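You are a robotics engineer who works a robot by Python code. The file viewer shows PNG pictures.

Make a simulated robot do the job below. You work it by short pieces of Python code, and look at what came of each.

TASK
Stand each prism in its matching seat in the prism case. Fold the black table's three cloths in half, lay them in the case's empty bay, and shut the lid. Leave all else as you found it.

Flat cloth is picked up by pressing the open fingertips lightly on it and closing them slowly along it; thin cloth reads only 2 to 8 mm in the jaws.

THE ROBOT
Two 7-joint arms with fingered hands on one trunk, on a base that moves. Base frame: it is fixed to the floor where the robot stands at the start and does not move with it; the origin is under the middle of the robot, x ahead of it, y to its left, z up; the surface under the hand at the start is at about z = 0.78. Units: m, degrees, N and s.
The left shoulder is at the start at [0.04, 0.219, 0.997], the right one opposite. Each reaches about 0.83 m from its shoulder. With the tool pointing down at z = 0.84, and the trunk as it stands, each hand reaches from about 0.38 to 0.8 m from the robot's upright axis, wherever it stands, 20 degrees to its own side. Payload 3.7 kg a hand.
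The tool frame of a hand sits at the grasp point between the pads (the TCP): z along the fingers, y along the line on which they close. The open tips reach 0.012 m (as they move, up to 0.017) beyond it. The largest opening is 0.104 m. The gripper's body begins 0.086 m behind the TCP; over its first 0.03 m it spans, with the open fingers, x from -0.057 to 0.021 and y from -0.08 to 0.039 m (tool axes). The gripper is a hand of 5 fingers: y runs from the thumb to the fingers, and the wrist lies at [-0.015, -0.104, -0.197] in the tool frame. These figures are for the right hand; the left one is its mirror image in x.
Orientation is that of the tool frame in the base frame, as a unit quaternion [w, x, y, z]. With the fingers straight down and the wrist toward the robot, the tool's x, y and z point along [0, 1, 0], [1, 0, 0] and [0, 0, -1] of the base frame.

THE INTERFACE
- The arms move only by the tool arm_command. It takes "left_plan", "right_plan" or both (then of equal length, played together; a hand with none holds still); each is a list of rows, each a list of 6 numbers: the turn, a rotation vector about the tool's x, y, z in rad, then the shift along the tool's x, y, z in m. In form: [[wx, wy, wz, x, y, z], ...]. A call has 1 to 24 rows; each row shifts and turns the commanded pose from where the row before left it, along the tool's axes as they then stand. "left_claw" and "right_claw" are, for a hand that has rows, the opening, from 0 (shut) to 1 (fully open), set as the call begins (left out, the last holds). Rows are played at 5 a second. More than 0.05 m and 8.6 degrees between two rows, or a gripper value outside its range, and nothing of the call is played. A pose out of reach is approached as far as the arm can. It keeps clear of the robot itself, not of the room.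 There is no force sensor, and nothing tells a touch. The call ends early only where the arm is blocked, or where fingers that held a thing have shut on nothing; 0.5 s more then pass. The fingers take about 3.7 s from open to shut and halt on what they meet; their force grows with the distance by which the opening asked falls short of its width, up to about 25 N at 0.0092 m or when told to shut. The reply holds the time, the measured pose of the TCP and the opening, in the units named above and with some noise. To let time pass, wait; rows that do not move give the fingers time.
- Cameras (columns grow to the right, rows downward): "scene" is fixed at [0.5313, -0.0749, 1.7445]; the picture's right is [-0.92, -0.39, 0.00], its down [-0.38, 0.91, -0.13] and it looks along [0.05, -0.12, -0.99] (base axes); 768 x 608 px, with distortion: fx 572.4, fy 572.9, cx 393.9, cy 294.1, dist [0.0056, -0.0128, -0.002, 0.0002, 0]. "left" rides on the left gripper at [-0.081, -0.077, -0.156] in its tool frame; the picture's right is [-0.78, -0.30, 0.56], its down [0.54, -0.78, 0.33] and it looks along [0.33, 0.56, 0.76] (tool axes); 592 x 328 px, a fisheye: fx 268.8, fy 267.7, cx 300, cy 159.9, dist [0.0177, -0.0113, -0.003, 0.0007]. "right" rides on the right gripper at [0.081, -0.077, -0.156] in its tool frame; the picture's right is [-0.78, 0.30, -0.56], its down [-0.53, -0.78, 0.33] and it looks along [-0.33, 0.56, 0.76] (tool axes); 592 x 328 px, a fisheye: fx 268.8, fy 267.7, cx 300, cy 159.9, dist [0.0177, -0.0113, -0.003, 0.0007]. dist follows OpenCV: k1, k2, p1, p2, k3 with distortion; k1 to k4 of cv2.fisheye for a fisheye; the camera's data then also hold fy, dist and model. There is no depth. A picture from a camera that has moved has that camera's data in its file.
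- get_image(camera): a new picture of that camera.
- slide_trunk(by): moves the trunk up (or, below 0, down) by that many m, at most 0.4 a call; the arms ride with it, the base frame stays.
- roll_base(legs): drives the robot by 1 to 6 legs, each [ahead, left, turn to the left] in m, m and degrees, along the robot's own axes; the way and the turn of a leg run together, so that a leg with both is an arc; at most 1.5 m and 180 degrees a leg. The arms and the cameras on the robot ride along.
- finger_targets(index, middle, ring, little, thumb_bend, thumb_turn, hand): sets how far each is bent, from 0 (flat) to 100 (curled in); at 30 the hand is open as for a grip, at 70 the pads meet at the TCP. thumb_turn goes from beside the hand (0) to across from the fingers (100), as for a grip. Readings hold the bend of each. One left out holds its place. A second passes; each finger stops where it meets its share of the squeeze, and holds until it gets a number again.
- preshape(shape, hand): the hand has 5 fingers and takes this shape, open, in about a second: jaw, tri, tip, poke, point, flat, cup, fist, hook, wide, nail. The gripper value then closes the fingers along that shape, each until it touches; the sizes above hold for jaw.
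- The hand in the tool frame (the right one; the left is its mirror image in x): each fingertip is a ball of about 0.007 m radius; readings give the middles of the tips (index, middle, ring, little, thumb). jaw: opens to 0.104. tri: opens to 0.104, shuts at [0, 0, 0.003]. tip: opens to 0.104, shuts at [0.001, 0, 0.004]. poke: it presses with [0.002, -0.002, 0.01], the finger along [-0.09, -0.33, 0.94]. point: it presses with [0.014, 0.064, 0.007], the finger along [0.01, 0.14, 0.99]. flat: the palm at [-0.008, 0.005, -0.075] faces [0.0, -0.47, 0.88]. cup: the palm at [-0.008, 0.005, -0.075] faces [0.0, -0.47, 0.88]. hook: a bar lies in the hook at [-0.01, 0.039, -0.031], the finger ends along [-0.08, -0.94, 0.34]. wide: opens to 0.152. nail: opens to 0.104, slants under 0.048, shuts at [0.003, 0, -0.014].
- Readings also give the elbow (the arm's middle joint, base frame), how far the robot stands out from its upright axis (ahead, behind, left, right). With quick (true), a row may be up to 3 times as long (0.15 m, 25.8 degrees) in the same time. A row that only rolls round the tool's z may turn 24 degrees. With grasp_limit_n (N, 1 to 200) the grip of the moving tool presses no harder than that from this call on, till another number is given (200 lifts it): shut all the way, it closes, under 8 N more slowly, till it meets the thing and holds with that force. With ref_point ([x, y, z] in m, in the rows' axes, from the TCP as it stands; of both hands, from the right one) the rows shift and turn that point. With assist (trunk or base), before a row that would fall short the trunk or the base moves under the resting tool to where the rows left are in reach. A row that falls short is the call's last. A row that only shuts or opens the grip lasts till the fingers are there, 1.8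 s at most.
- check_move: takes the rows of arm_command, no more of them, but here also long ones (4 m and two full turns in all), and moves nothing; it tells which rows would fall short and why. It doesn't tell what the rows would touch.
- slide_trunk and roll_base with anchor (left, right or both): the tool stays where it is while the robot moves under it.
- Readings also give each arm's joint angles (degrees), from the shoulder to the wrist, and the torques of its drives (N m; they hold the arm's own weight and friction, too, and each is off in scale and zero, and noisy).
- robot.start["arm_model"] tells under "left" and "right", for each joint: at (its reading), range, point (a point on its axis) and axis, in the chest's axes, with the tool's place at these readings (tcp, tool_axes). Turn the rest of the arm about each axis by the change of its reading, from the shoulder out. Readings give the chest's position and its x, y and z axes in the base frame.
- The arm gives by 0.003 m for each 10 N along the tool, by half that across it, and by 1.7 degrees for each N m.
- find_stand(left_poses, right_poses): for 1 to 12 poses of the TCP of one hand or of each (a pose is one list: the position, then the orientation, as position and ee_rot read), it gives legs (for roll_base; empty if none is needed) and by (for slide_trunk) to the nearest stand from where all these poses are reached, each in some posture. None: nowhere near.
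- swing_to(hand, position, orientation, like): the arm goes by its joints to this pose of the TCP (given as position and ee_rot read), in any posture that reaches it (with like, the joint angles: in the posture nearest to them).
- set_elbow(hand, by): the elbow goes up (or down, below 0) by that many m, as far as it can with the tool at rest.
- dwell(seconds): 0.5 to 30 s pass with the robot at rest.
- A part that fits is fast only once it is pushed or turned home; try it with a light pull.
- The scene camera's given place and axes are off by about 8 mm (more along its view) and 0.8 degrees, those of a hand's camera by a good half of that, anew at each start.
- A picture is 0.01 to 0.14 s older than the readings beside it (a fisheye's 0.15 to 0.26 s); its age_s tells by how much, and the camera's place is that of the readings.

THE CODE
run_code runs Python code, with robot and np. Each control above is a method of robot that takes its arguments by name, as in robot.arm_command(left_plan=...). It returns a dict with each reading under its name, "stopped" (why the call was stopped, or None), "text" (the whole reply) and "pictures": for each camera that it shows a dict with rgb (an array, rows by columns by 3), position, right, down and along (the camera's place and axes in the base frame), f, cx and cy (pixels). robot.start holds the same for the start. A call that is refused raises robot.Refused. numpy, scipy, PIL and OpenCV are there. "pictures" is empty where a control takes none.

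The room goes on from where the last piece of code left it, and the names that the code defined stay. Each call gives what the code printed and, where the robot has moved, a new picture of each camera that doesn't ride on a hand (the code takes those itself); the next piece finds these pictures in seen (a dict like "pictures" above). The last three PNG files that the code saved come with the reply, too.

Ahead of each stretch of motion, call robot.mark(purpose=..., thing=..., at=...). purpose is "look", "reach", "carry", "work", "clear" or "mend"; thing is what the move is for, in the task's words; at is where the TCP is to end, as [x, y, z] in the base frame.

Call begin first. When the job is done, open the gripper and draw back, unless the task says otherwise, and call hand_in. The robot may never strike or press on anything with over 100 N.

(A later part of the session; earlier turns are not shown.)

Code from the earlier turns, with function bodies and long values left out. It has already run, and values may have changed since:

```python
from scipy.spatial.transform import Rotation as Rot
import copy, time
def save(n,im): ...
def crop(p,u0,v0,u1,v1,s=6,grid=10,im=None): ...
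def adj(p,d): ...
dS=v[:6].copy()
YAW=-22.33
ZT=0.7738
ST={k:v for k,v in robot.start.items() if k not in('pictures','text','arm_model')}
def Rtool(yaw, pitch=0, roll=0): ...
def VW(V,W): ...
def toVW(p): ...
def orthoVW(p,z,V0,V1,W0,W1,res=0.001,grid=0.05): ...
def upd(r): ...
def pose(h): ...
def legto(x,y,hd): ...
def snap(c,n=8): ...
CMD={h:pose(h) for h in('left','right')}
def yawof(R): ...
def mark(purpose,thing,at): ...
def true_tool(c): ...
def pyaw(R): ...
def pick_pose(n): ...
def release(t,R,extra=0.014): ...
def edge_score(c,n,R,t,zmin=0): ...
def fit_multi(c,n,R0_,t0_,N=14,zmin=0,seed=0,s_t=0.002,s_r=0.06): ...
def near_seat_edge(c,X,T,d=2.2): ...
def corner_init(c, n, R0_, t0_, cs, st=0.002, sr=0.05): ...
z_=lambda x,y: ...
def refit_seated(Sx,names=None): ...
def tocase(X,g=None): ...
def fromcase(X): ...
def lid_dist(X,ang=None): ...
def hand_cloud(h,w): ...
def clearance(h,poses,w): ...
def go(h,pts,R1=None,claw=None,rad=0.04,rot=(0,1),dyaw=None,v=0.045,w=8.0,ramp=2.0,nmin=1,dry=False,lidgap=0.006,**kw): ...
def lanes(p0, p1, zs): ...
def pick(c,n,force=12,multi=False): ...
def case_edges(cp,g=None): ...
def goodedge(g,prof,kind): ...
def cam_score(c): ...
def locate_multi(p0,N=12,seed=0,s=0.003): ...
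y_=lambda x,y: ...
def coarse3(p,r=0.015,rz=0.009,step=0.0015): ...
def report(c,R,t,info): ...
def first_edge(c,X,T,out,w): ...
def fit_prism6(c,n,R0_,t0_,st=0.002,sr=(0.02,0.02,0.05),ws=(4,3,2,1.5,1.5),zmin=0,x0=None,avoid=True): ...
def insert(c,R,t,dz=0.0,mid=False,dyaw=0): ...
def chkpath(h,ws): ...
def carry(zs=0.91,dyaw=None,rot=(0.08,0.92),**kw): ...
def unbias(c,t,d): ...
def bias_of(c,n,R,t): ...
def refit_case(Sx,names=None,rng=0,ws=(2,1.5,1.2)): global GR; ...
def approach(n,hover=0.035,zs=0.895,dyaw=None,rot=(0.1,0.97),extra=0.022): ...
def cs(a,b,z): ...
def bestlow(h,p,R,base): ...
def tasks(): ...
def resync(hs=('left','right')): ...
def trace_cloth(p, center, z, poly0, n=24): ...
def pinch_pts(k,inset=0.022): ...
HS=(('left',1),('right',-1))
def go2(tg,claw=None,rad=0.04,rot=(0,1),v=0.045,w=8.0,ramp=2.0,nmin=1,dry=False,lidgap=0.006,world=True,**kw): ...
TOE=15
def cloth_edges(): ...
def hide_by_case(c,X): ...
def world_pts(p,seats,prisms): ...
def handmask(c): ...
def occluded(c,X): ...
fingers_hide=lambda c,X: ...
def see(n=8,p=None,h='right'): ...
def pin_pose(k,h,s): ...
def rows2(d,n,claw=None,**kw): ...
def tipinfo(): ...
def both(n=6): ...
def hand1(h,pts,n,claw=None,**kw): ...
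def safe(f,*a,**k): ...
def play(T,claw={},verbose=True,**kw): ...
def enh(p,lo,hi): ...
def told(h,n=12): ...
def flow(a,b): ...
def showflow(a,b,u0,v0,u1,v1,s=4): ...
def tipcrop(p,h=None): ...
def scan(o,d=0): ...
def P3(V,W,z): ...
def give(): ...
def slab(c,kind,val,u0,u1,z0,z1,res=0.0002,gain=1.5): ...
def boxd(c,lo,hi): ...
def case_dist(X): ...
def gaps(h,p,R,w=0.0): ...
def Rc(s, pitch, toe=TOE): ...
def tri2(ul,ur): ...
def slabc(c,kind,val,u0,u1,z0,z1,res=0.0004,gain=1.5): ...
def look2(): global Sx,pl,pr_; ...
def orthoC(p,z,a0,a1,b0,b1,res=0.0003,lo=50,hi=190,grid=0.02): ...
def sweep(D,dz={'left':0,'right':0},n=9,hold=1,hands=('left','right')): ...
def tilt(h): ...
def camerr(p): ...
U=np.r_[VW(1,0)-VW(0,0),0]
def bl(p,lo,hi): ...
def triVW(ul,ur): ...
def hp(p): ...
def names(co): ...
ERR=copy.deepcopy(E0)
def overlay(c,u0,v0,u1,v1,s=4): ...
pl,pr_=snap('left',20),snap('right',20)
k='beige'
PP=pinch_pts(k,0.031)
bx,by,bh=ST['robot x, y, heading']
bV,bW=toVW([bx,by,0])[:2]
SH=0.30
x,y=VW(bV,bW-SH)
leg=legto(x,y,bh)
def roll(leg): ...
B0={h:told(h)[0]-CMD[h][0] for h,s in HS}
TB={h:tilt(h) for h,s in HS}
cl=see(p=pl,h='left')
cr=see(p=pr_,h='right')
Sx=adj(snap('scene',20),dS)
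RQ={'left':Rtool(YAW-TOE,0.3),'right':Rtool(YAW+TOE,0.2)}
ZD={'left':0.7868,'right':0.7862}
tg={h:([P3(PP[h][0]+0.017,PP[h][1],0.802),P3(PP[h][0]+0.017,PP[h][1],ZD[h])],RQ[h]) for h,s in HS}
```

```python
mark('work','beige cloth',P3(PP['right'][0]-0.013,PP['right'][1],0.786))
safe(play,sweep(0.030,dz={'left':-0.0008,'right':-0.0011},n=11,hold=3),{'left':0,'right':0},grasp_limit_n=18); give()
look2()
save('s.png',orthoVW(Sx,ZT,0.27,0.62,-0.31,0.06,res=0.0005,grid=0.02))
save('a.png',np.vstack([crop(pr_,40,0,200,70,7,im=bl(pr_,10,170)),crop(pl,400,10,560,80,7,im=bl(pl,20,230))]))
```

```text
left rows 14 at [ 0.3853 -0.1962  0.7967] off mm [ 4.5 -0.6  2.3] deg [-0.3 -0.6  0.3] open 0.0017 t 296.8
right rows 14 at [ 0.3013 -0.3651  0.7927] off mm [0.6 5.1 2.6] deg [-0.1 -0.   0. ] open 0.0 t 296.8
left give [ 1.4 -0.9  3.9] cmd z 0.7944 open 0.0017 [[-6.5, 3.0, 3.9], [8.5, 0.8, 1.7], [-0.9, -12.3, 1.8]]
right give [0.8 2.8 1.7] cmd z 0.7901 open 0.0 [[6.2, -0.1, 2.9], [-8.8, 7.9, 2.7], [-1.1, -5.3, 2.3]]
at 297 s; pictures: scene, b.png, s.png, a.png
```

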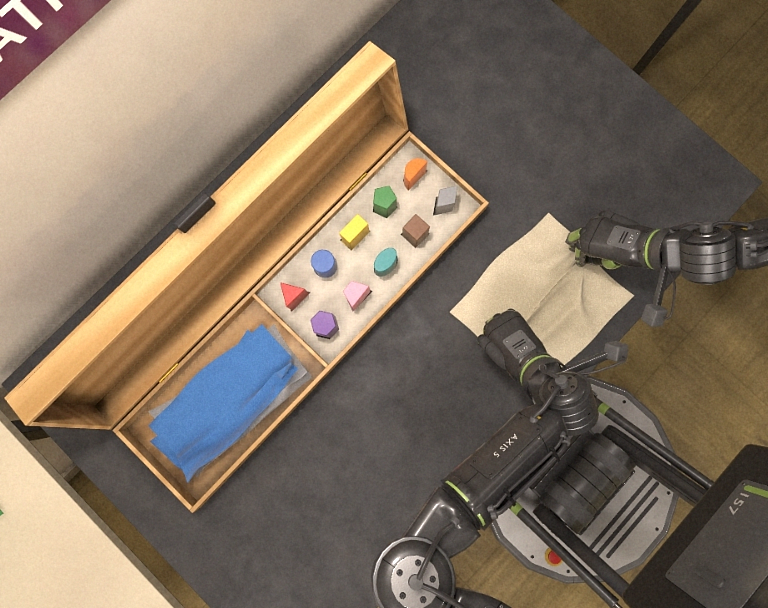

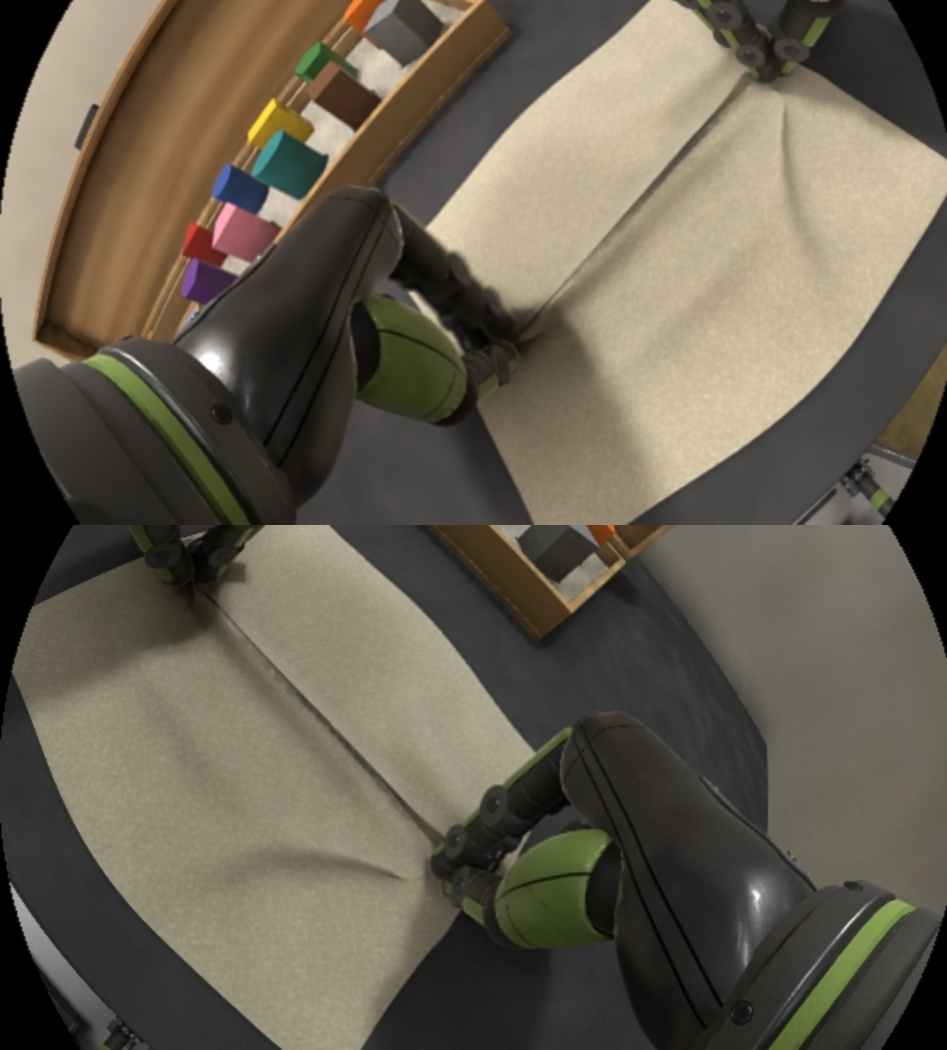

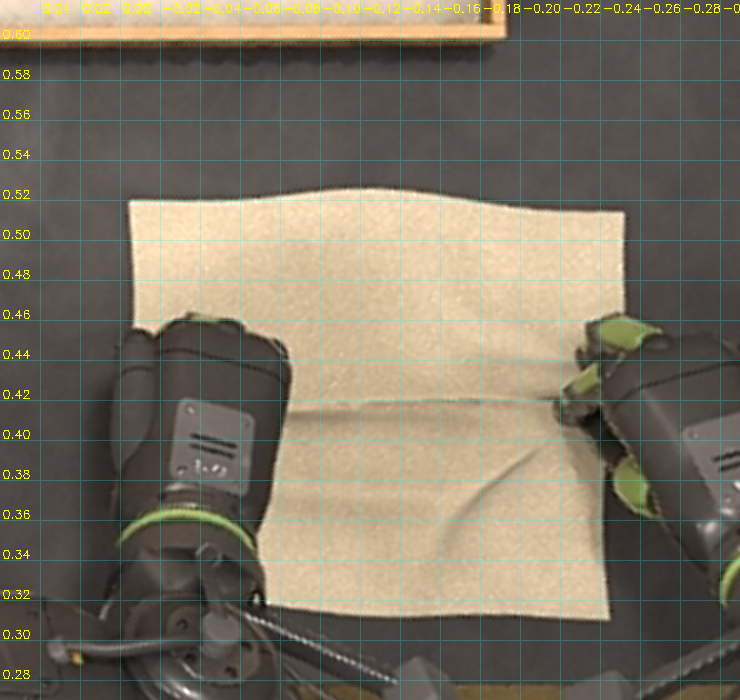

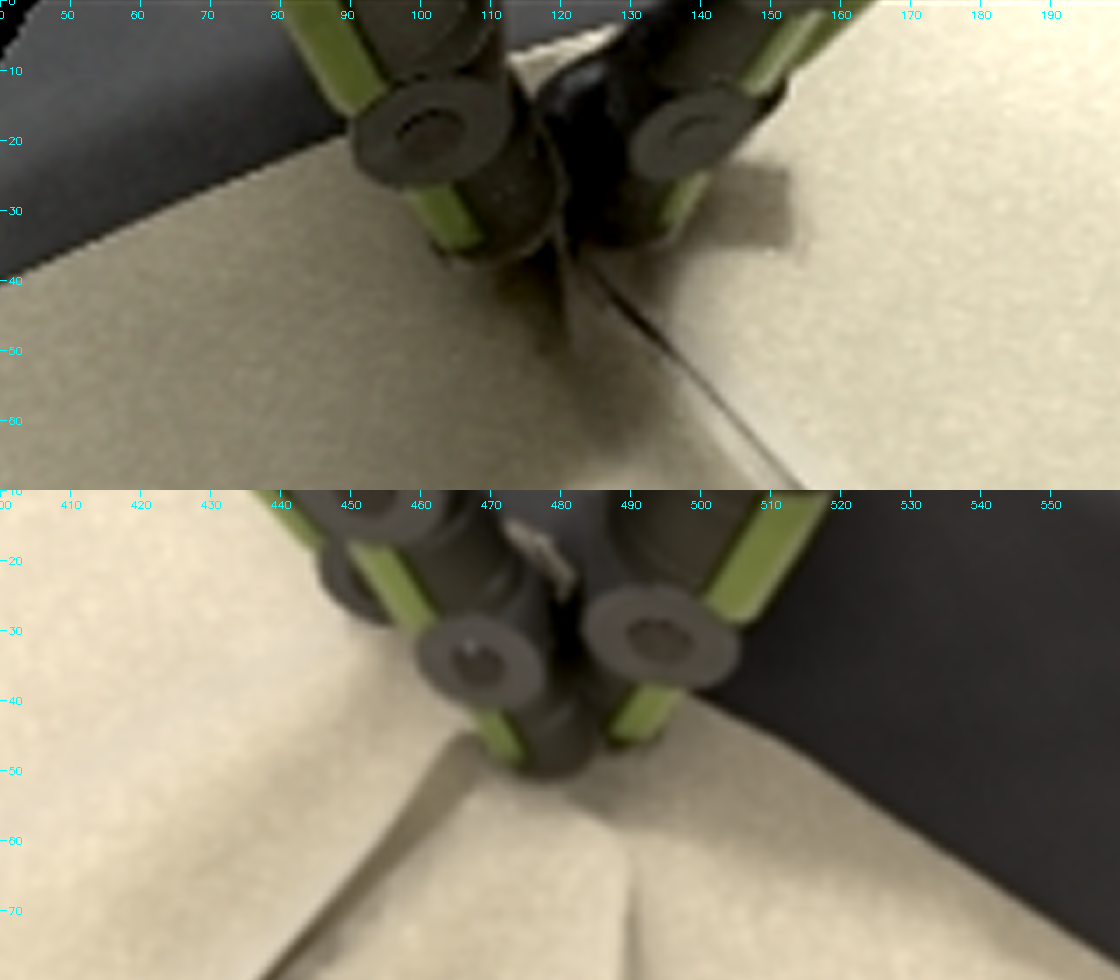

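```python
mark('work','beige cloth',CMD['right'][0]+ERR['right'][0]+[0,0,0.04])
T={h:[(CMD[h][0]+[0,0,dz],CMD[h][1]) for dz in (0.004,0.010,0.018,0.027,0.035,0.040)] for h,s in HS}
safe(play,T,grasp_limit_n=14); give()
look2()
save('s.png',orthoVW(Sx,ZT,0.27,0.62,-0.31,0.06,res=0.0005,grid=0.02))
save('a.png',np.vstack([crop(pr_,40,0,200,80,7,im=bl(pr_,10,170)),crop(pl,400,10,560,90,7,im=bl(pl,20,230))]))
```

```text
left rows 6 at [ 0.3842 -0.195   0.8308] off mm [ 3.4  0.6 -3.6] deg [ 0.  -0.3  0.2] open 0.0 t 298.9
right rows 6 at [ 0.3014 -0.3671  0.8299] off mm [ 0.7  3.1 -0.2] deg [-0.3  0.1 -0.3] open 0.0 t 298.9
ERR stopped: stopped in row 6 (left hand): the held thing left the tool; the commanded pose is now the measured one
left give [-2.5  0.1  1.7] cmd z 0.8308 open 0.0 [[-8.9, -1.7, 3.6], [10.5, -5.3, -1.0], [-0.7, -7.1, 1.5]]
right give [ 0.2 -1.8 -0.8] cmd z 0.8299 open 0.0 [[8.5, -1.4, 2.6], [-9.6, 8.0, 4.8], [-1.5, -3.5, 2.0]]
at 299 s; pictures: scene, b.png, s.png, a.png
```

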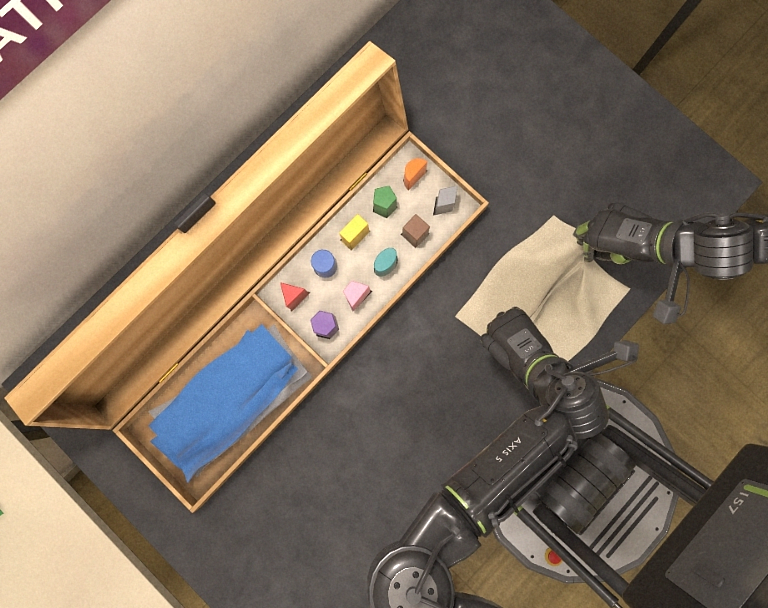

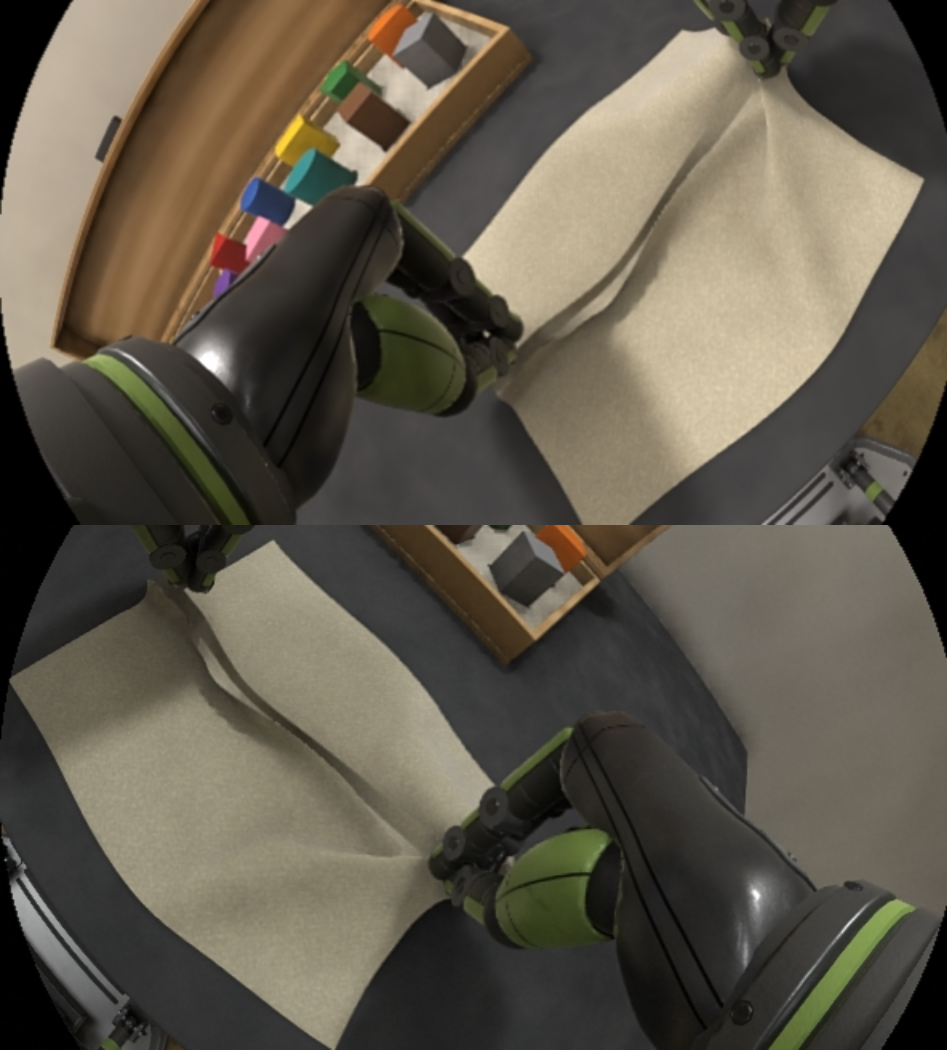

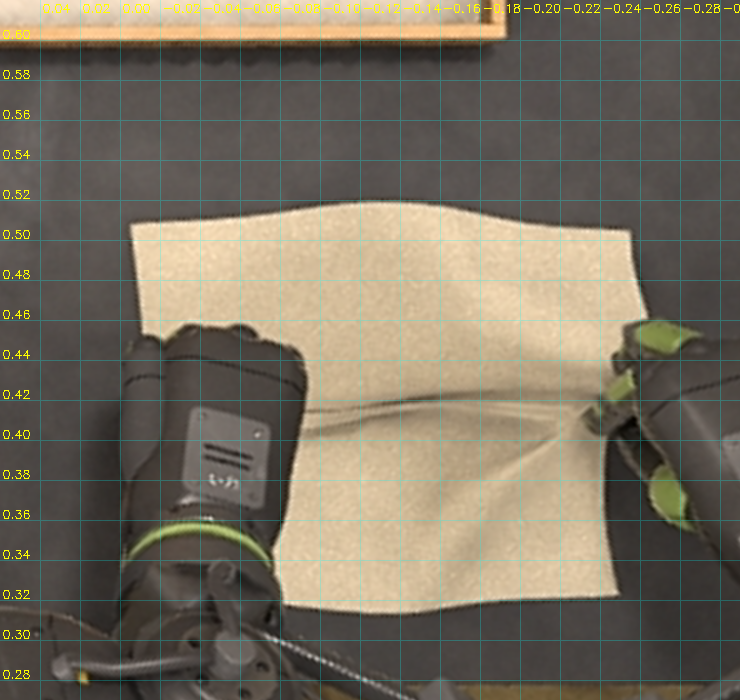

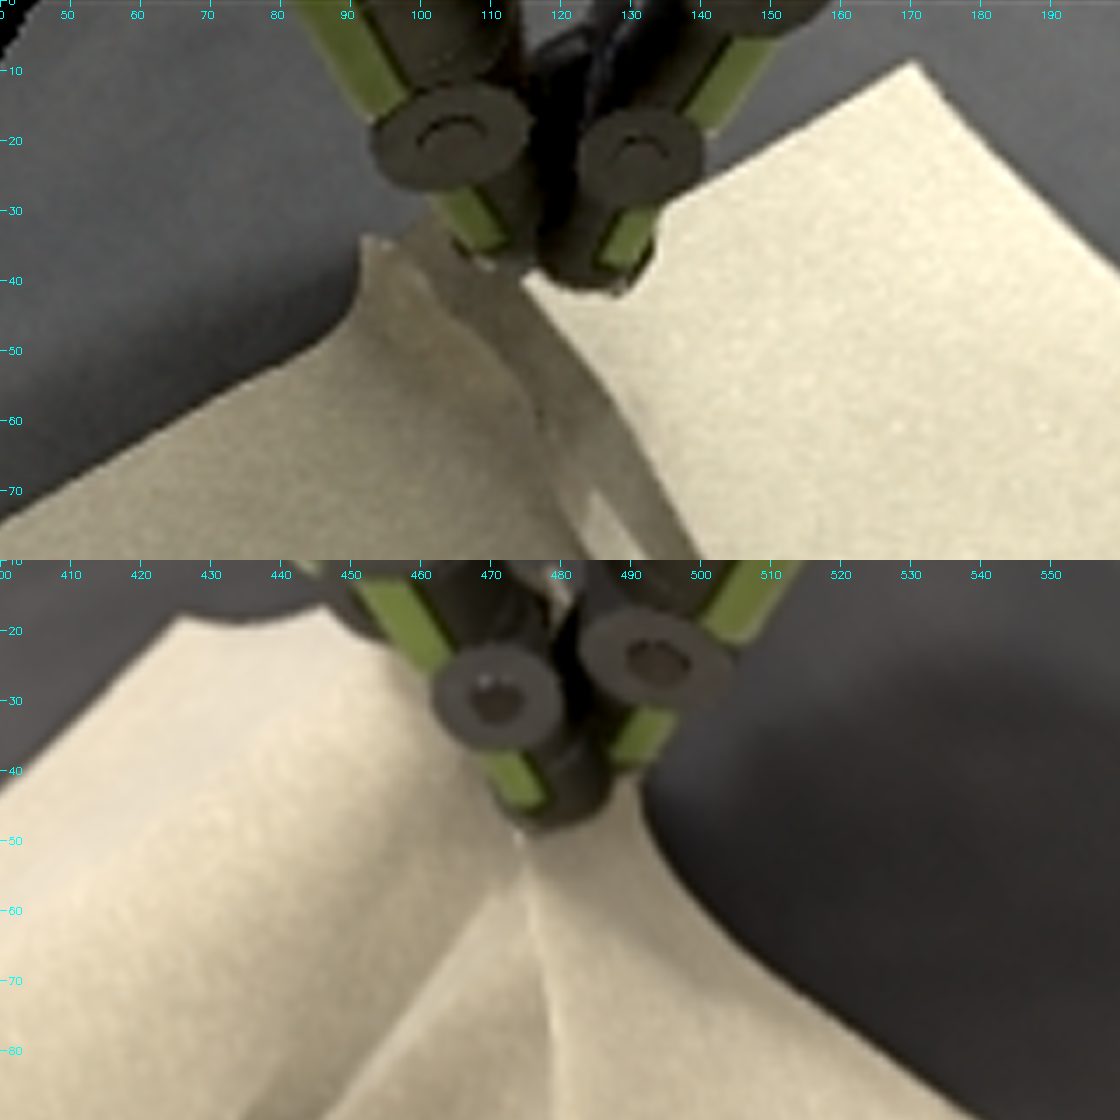

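```python
FLAT=[]; E0=copy.deepcopy(ERR)
pl,pr_=snap('left',20),snap('right',20)
cl=see(p=pl,h='left'); cr=see(p=pr_,h='right')
for h,c in (('left',cl),('right',cr)):
    t=true_tool(c); print(h,np.round(toVW(t[0]),4),t[0][2]-ZT,ERR[h][0])
save('a.png',np.hstack([crop(pr_,70,15,190,145,6,im=bl(pr_,30,160)),crop(pl,285,140,405,270,6,im=bl(pl,40,210))]))
save('b.png',np.vstack([slab(cr,'W',-0.004,0.30,0.53,ZT-0.01,ZT+0.05,res=0.00022,gain=1.6),slab(cl,'V',0.41,0.02,-0.21,ZT-0.01,ZT+0.06,res=0.00022,gain=1.2)[:,:1046],slab(cr,'V',0.41,0.02,-0.21,ZT-0.01,ZT+0.06,res=0.00022,gain=1.5)[:,:1046]]))
```

```text
left scores [0.7  0.7  0.7  0.69 0.69] (580, 616, 667, 0.31)
err mm [-5.3  1.  -7.2] deg [ 0.02  0.68 -0.1 ]
right scores [0.79 0.79 0.79 0.79 0.4 ] (208, 213, 226, 0.25)
err mm [-5.2 -3.3 -4. ] deg [-0.36  0.33 -0.77]
left [ 0.4242 -0.0355] 0.05010361600549873 [-0.0053  0.001  -0.0072]
right [ 0.4147 -0.2301] 0.052413277461286656 [-0.0052 -0.0033 -0.004 ]
at 299 s; pictures: a.png, b.png
```

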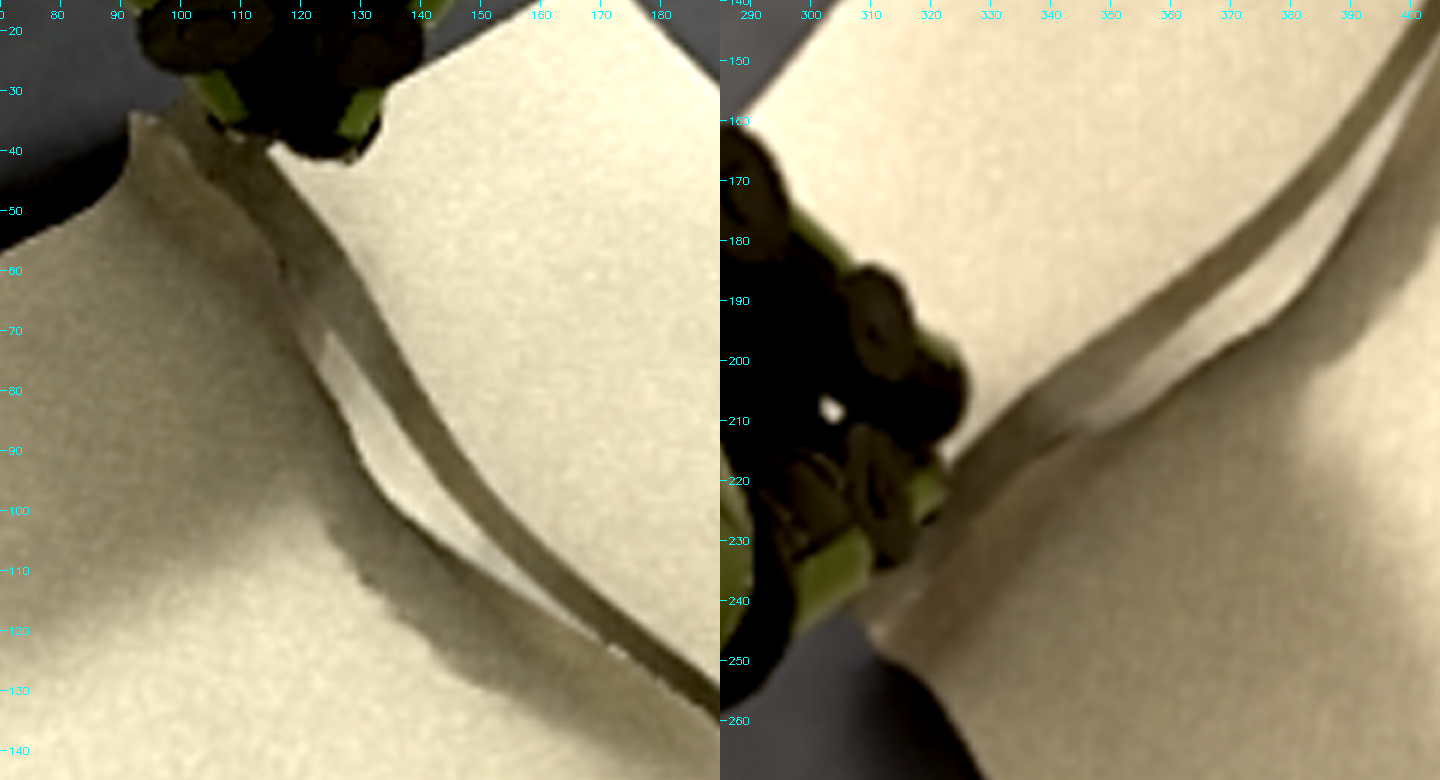

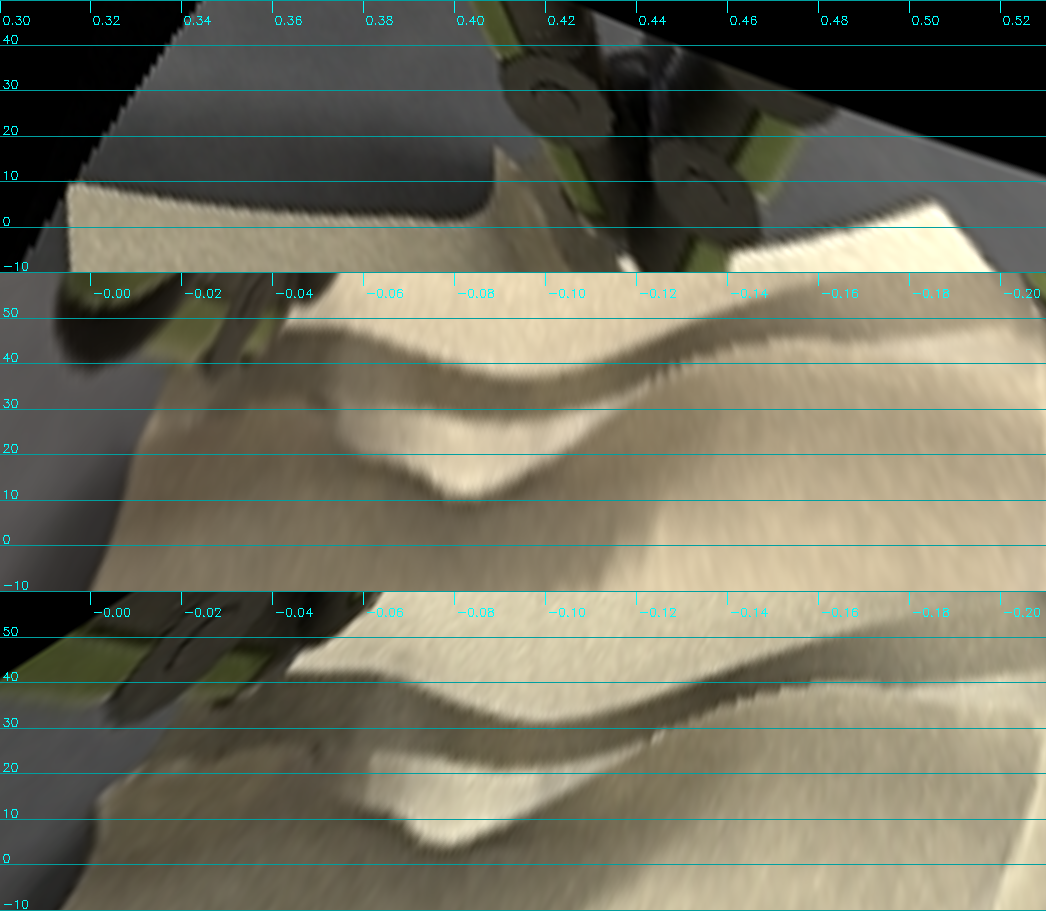

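```python
h='left'; mark('mend','beige cloth',P3(0.412,-0.037,ZT+0.023))
tg={h:([P3(0.414,-0.036,ZT+0.048),P3(0.412,-0.037,ZT+0.023)],Rtool(YAW-TOE,2))}
safe(go2,tg,v=0.006,rad=0.006,claw=0.27); tipinfo()
pl,pr_=snap('left',12),snap('right',12)
save('a.png',np.hstack([crop(pr_,55,5,195,135,5.5,im=bl(pr_,30,160)),crop(pl,255,140,395,270,5.5,im=bl(pl,40,210))]))
```

```text
lid clearance mm 301 rows 8
left rows 8 at [ 0.3723 -0.1914  0.8039] off mm [-0.   0.3  0.2] deg [-0.  -0.1  0.2] open 0.0265 t 300.9
left [85.1, 16.3, -103.0, 115.6, 38.8, -79.1, 93.2] elbow V,W,z [0.34  0.293] 1.0561
left open 0.0265 [[-0.0087, 0.0216, 0.0039], [0.0091, 0.0205, 0.0043], [-0.0003, -0.0218, 0.0028]] off [-0.   0.3  0.2]
right open 0.0 [[0.0085, -0.0014, 0.0026], [-0.0096, 0.008, 0.0048], [-0.0015, -0.0035, 0.002]] off [-0.9  0.2 -0.1]
at 301 s; pictures: scene, a.png
```

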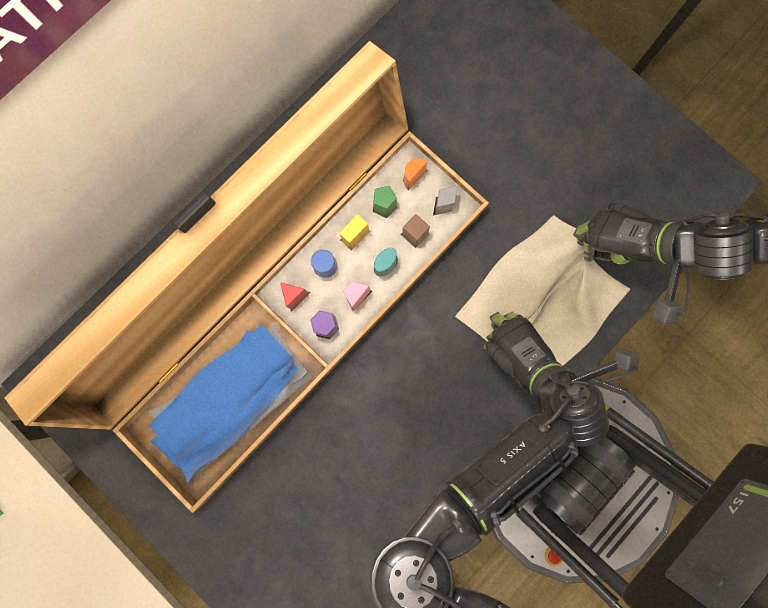

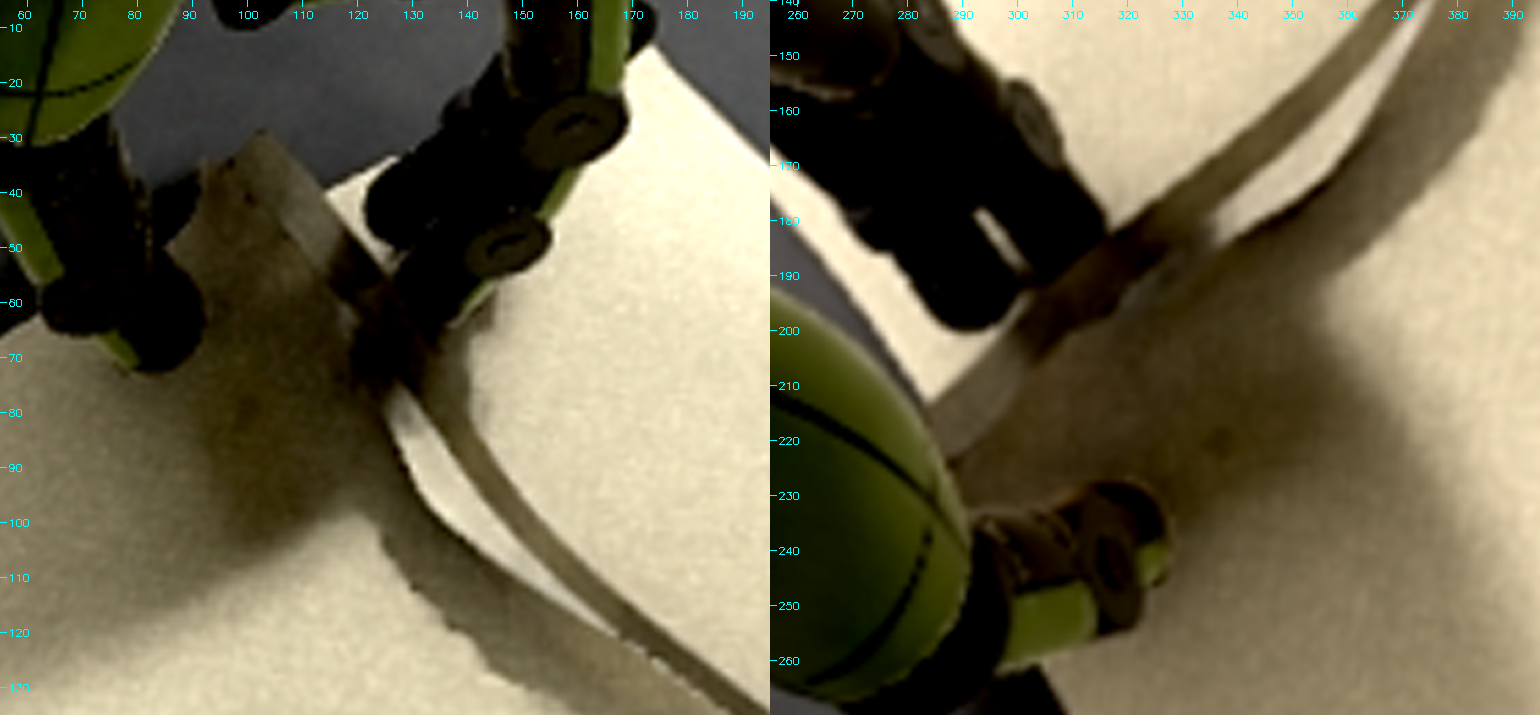

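```python
h='left'; p,R=CMD[h]; mark('mend','beige cloth',p+ERR[h][0]+U*0.004+[0,0,-0.006])
safe(play,{h:[(p+U*0.005+[0,0,-0.002],R),(p+U*0.005+[0,0,-0.006],R)]})
p,R=CMD[h]
safe(play,{h:[(p-U*0.0006*i,R) for i in range(1,7)]},{h:0},grasp_limit_n=14); tipinfo()
pl,pr_=snap('left',12),snap('right',12)
save('a.png',np.hstack([crop(pr_,55,5,195,135,5.5,im=bl(pr_,15,160)),crop(pl,255,140,395,270,5.5,im=bl(pl,20,210))]))
Sx=adj(snap('scene',12),dS); save('s.png',orthoVW(Sx,ZT,0.27,0.62,-0.31,0.06,res=0.0005,grid=0.02))
```

```text
left rows 2 at [ 0.3769 -0.1933  0.7979] off mm [-0.1  0.3  0.2] deg [-0.  -0.1  0.2] open 0.0265 t 301.7
left rows 6 at [ 0.3732 -0.1927  0.7996] off mm [-0.4 -0.5  1.9] deg [-0.1 -0.2  0.2] open 0.0 t 304.6
left open 0.0 [[-0.0102, 0.0049, 0.0043], [0.0063, 0.0058, 0.0051], [-0.0006, -0.0082, 0.0044]] off [-0.4 -0.5  1.9]
right open 0.0 [[0.0085, -0.0014, 0.0026], [-0.0096, 0.008, 0.0048], [-0.0015, -0.0035, 0.002]] off [-0.5 -0.2  0.3]
at 305 s; pictures: scene, a.png, s.png
```

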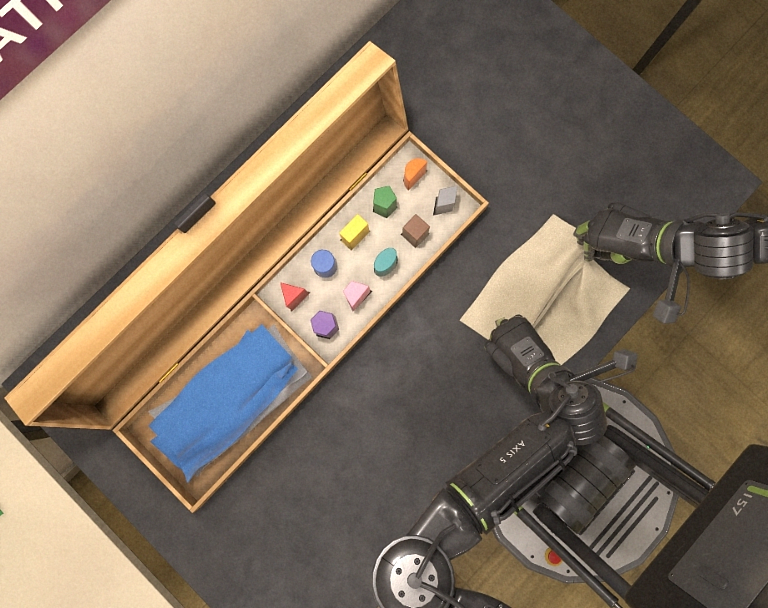

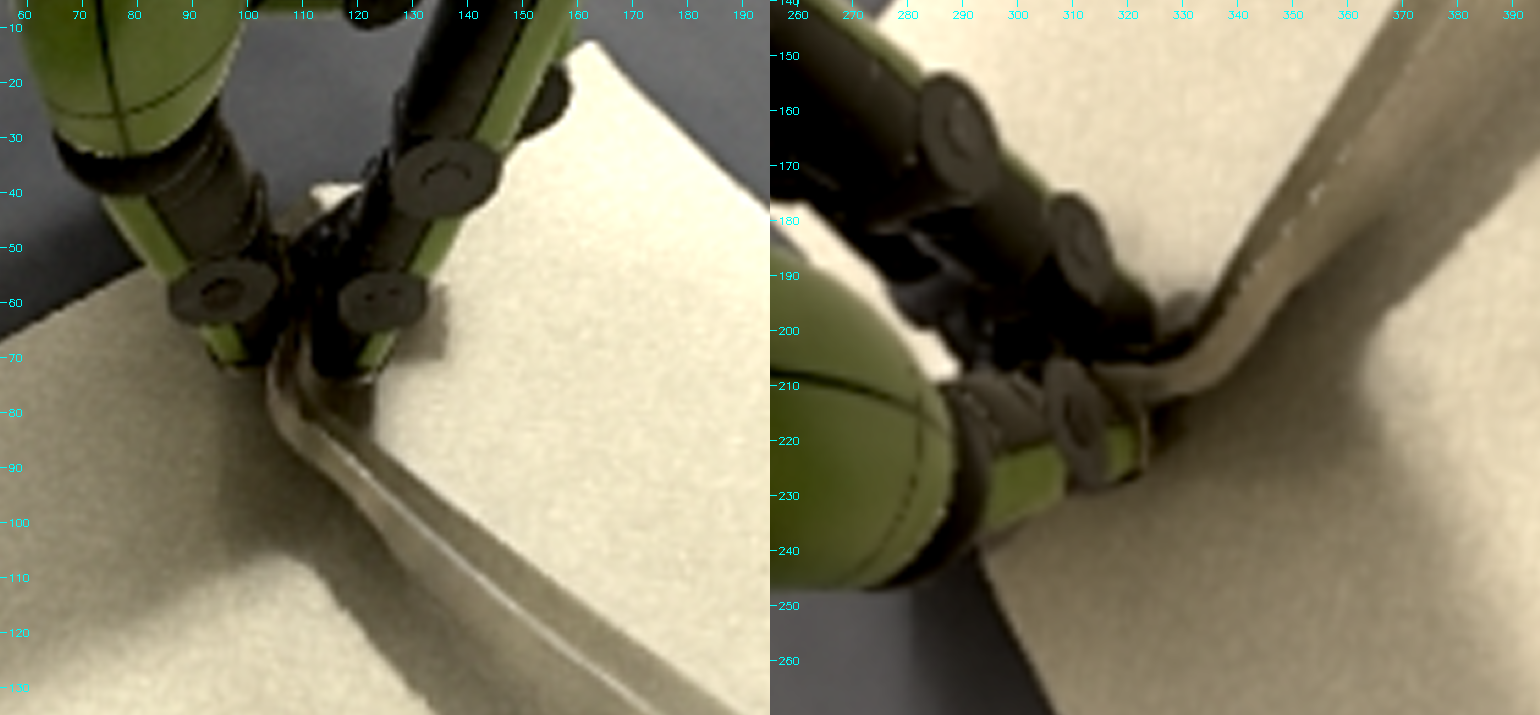

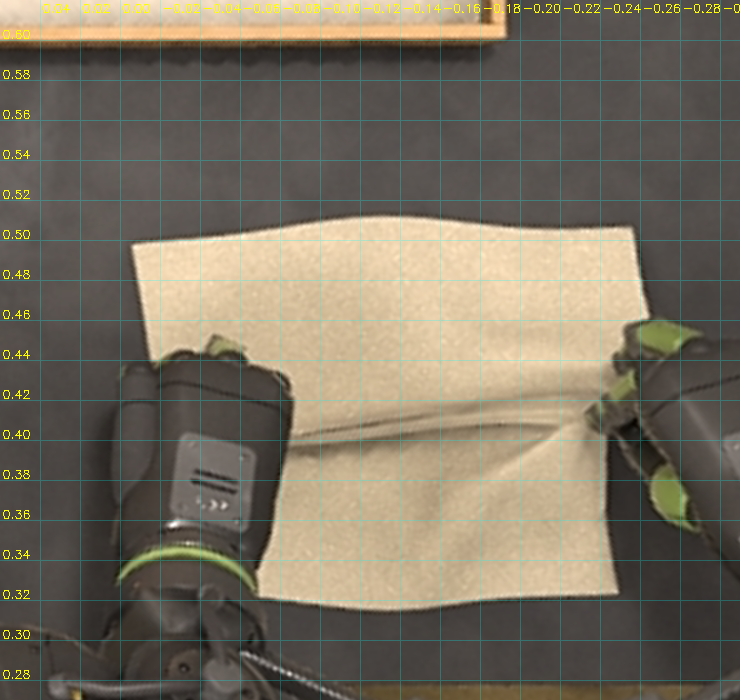

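```python
pL=CMD['left'][0]+ERR['left'][0]; pR=CMD['right'][0]+ERR['right'][0]; print(np.linalg.norm(pL-pR),toVW(pL),toVW(pR))
mark('work','beige cloth',P3(0.465,-0.22,0.95))
tg={'left':([P3(0.416,-0.038,0.85),P3(0.465,-0.030,0.95)],Rc(1,8)),'right':([P3(0.416,-0.229,0.865),P3(0.465,-0.221,0.95)],Rc(-1,8))}
safe(go2,tg,v=0.015,rot=(0.3,1),rad=0.03); tipinfo()
look2()
cl=see(p=pl,h='left'); cr=see(p=pr_,h='right')
save('a.png',np.vstack([slab(cl,'V',0.463,0.03,-0.28,ZT-0.01,ZT+0.20,res=0.00035,gain=1.3),slab(cr,'V',0.463,0.03,-0.28,ZT-0.01,ZT+0.20,res=0.00035,gain=1.7)]))
save('s.png',np.vstack([orthoVW(Sx,z_,0.40,0.53,-0.30,0.04,res=0.0003,grid=0.02) for z_ in(0.83,0.95)]))
```

```text
0.19634236316510037 [ 0.4134 -0.037 ] [ 0.4147 -0.2301]
lid clearance mm 295 rows 14
left rows 14 at [ 0.4235 -0.2057  0.957 ] off mm [-0.5 -0.3 -0.2] deg [0.1 0.1 0.1] open 0.0 t 307.9
right rows 14 at [ 0.3511 -0.378   0.9537] off mm [-0.3 -0.2 -0.3] deg [ 0.1 -0.1  0.2] open 0.0 t 307.9
left [100.0, 18.6, -91.7, 111.8, 54.2, -81.4, 81.1] elbow V,W,z [0.334 0.306] 1.1459
right [68.2, 63.7, -55.1, 126.6, 59.1, -75.5, 43.2] elbow V,W,z [ 0.19  -0.494] 1.0459
left open 0.0 [[-0.0102, 0.0049, 0.0043], [0.0063, 0.0058, 0.0051], [-0.0006, -0.0082, 0.0044]] off [-0.5 -0.3 -0.2]
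right open 0.0 [[0.0085, -0.0014, 0.0026], [-0.0096, 0.008, 0.0048], [-0.0015, -0.0035, 0.002]] off [-0.3 -0.2 -0.3]
left scores [0.73 0.73 0.73 0.73 0.73] (427, 440, 474, 0.29)
err mm [-5.4 -0.6 -7.8] deg [ 0.05  0.71 -0.09]
right scores [0.75 0.75 0.75 0.75 0.75] (795, 812, 867, 0.29)
err mm [-2.1 -3.9 -3.1] deg [-0.05  0.32 -0.79]
at 309 s; pictures: scene, b.png, a.png, s.png
```

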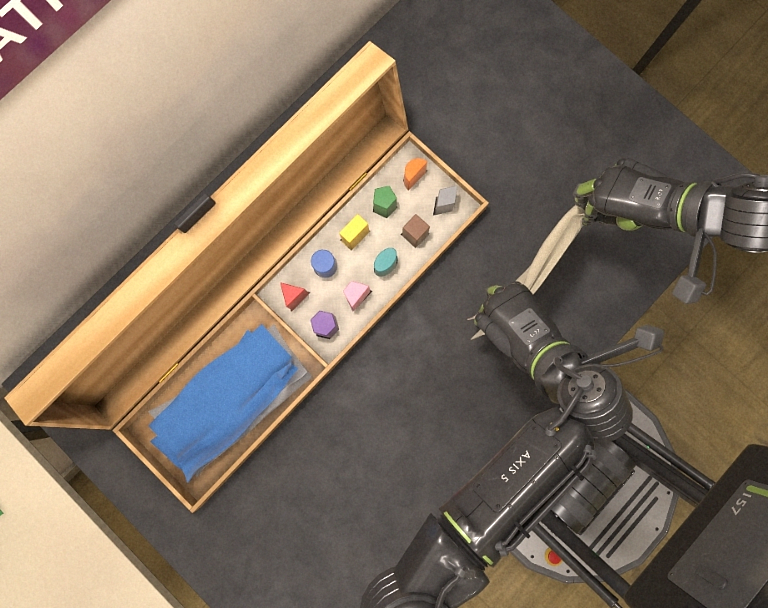

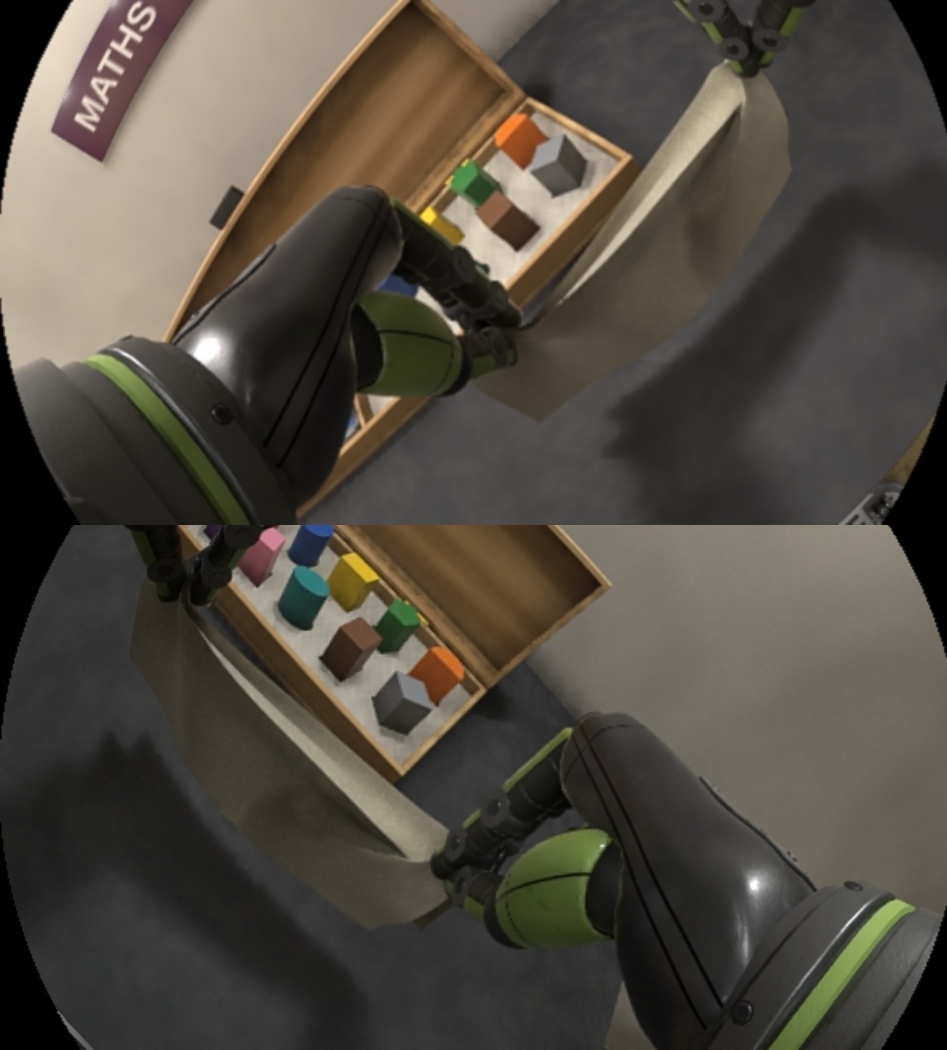

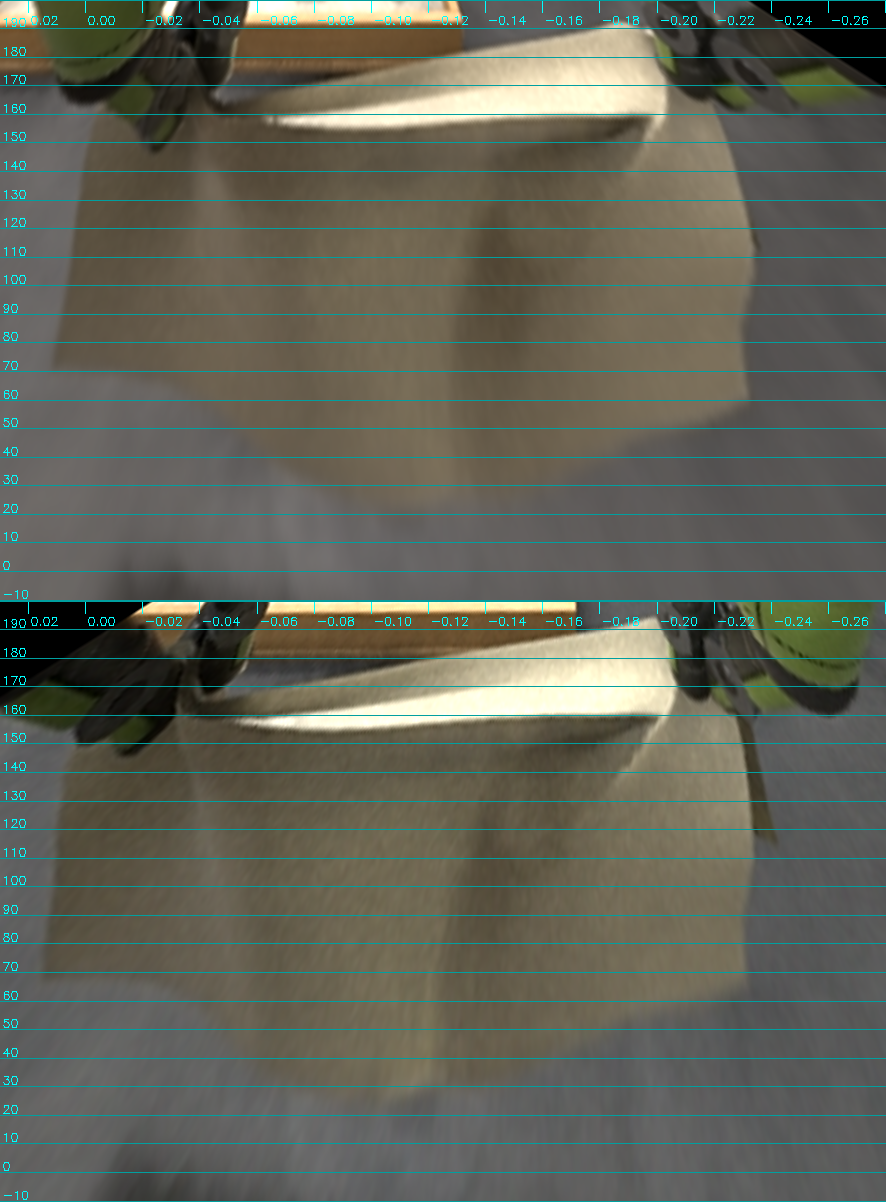

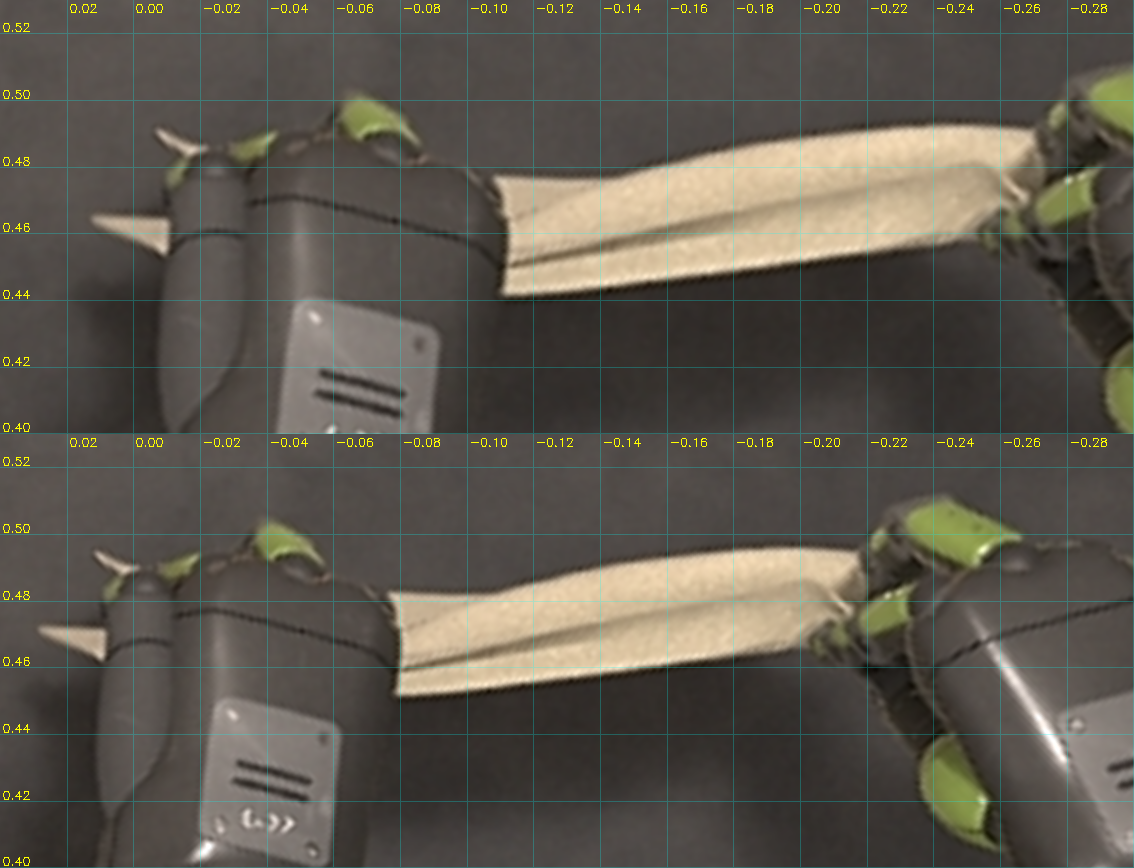

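```python
mark('carry','beige cloth',cs(0.10,0.103,0.93))
bx,by,bh=ST['robot x, y, heading']; x,y=VW(-0.005,0.30); leg=legto(x,y,-21.8); print(leg)
roll(leg); tipinfo()
look2(); E0=copy.deepcopy(ERR)
cl=see(p=pl,h='left'); cr=see(p=pr_,h='right')
for h,c in (('left',cl),('right',cr)):
    t=true_tool(c); print(h,np.round(toVW(t[0]),4),t[0][2],ERR[h][0])
```

```text
[0.004732041433490522, 0.30238058796088924, -0.3000000000000007]
None [0.108, 0.283, -21.7] 310.7
left open 0.0 [[-0.0102, 0.0049, 0.0043], [0.0063, 0.0058, 0.0051], [-0.0006, -0.0082, 0.0044]] off [0.6 2.5 0.1]
right open 0.0 [[0.0085, -0.0014, 0.0026], [-0.0096, 0.008, 0.0048], [-0.0015, -0.0035, 0.002]] off [1.7 6.2 1.2]
left scores [0.74 0.74 0.74 0.74 0.74] (793, 821, 891, 0.28)
err mm [-6.3  0.4 -5.7] deg [ 0.31  0.92 -0.14]
right scores [0.77 0.77 0.77 0.77 0.77] (531, 553, 599, 0.25)
err mm [-2.4 -1.7 -2.4] deg [-0.11  0.44 -0.9 ]
left [0.4653 0.2705] 0.9517321354214687 [-0.0063  0.0004 -0.0057]
right [0.468  0.0794] 0.9513347838889483 [-0.0024 -0.0017 -0.0024]
at 312 s; pictures: scene, b.png
```

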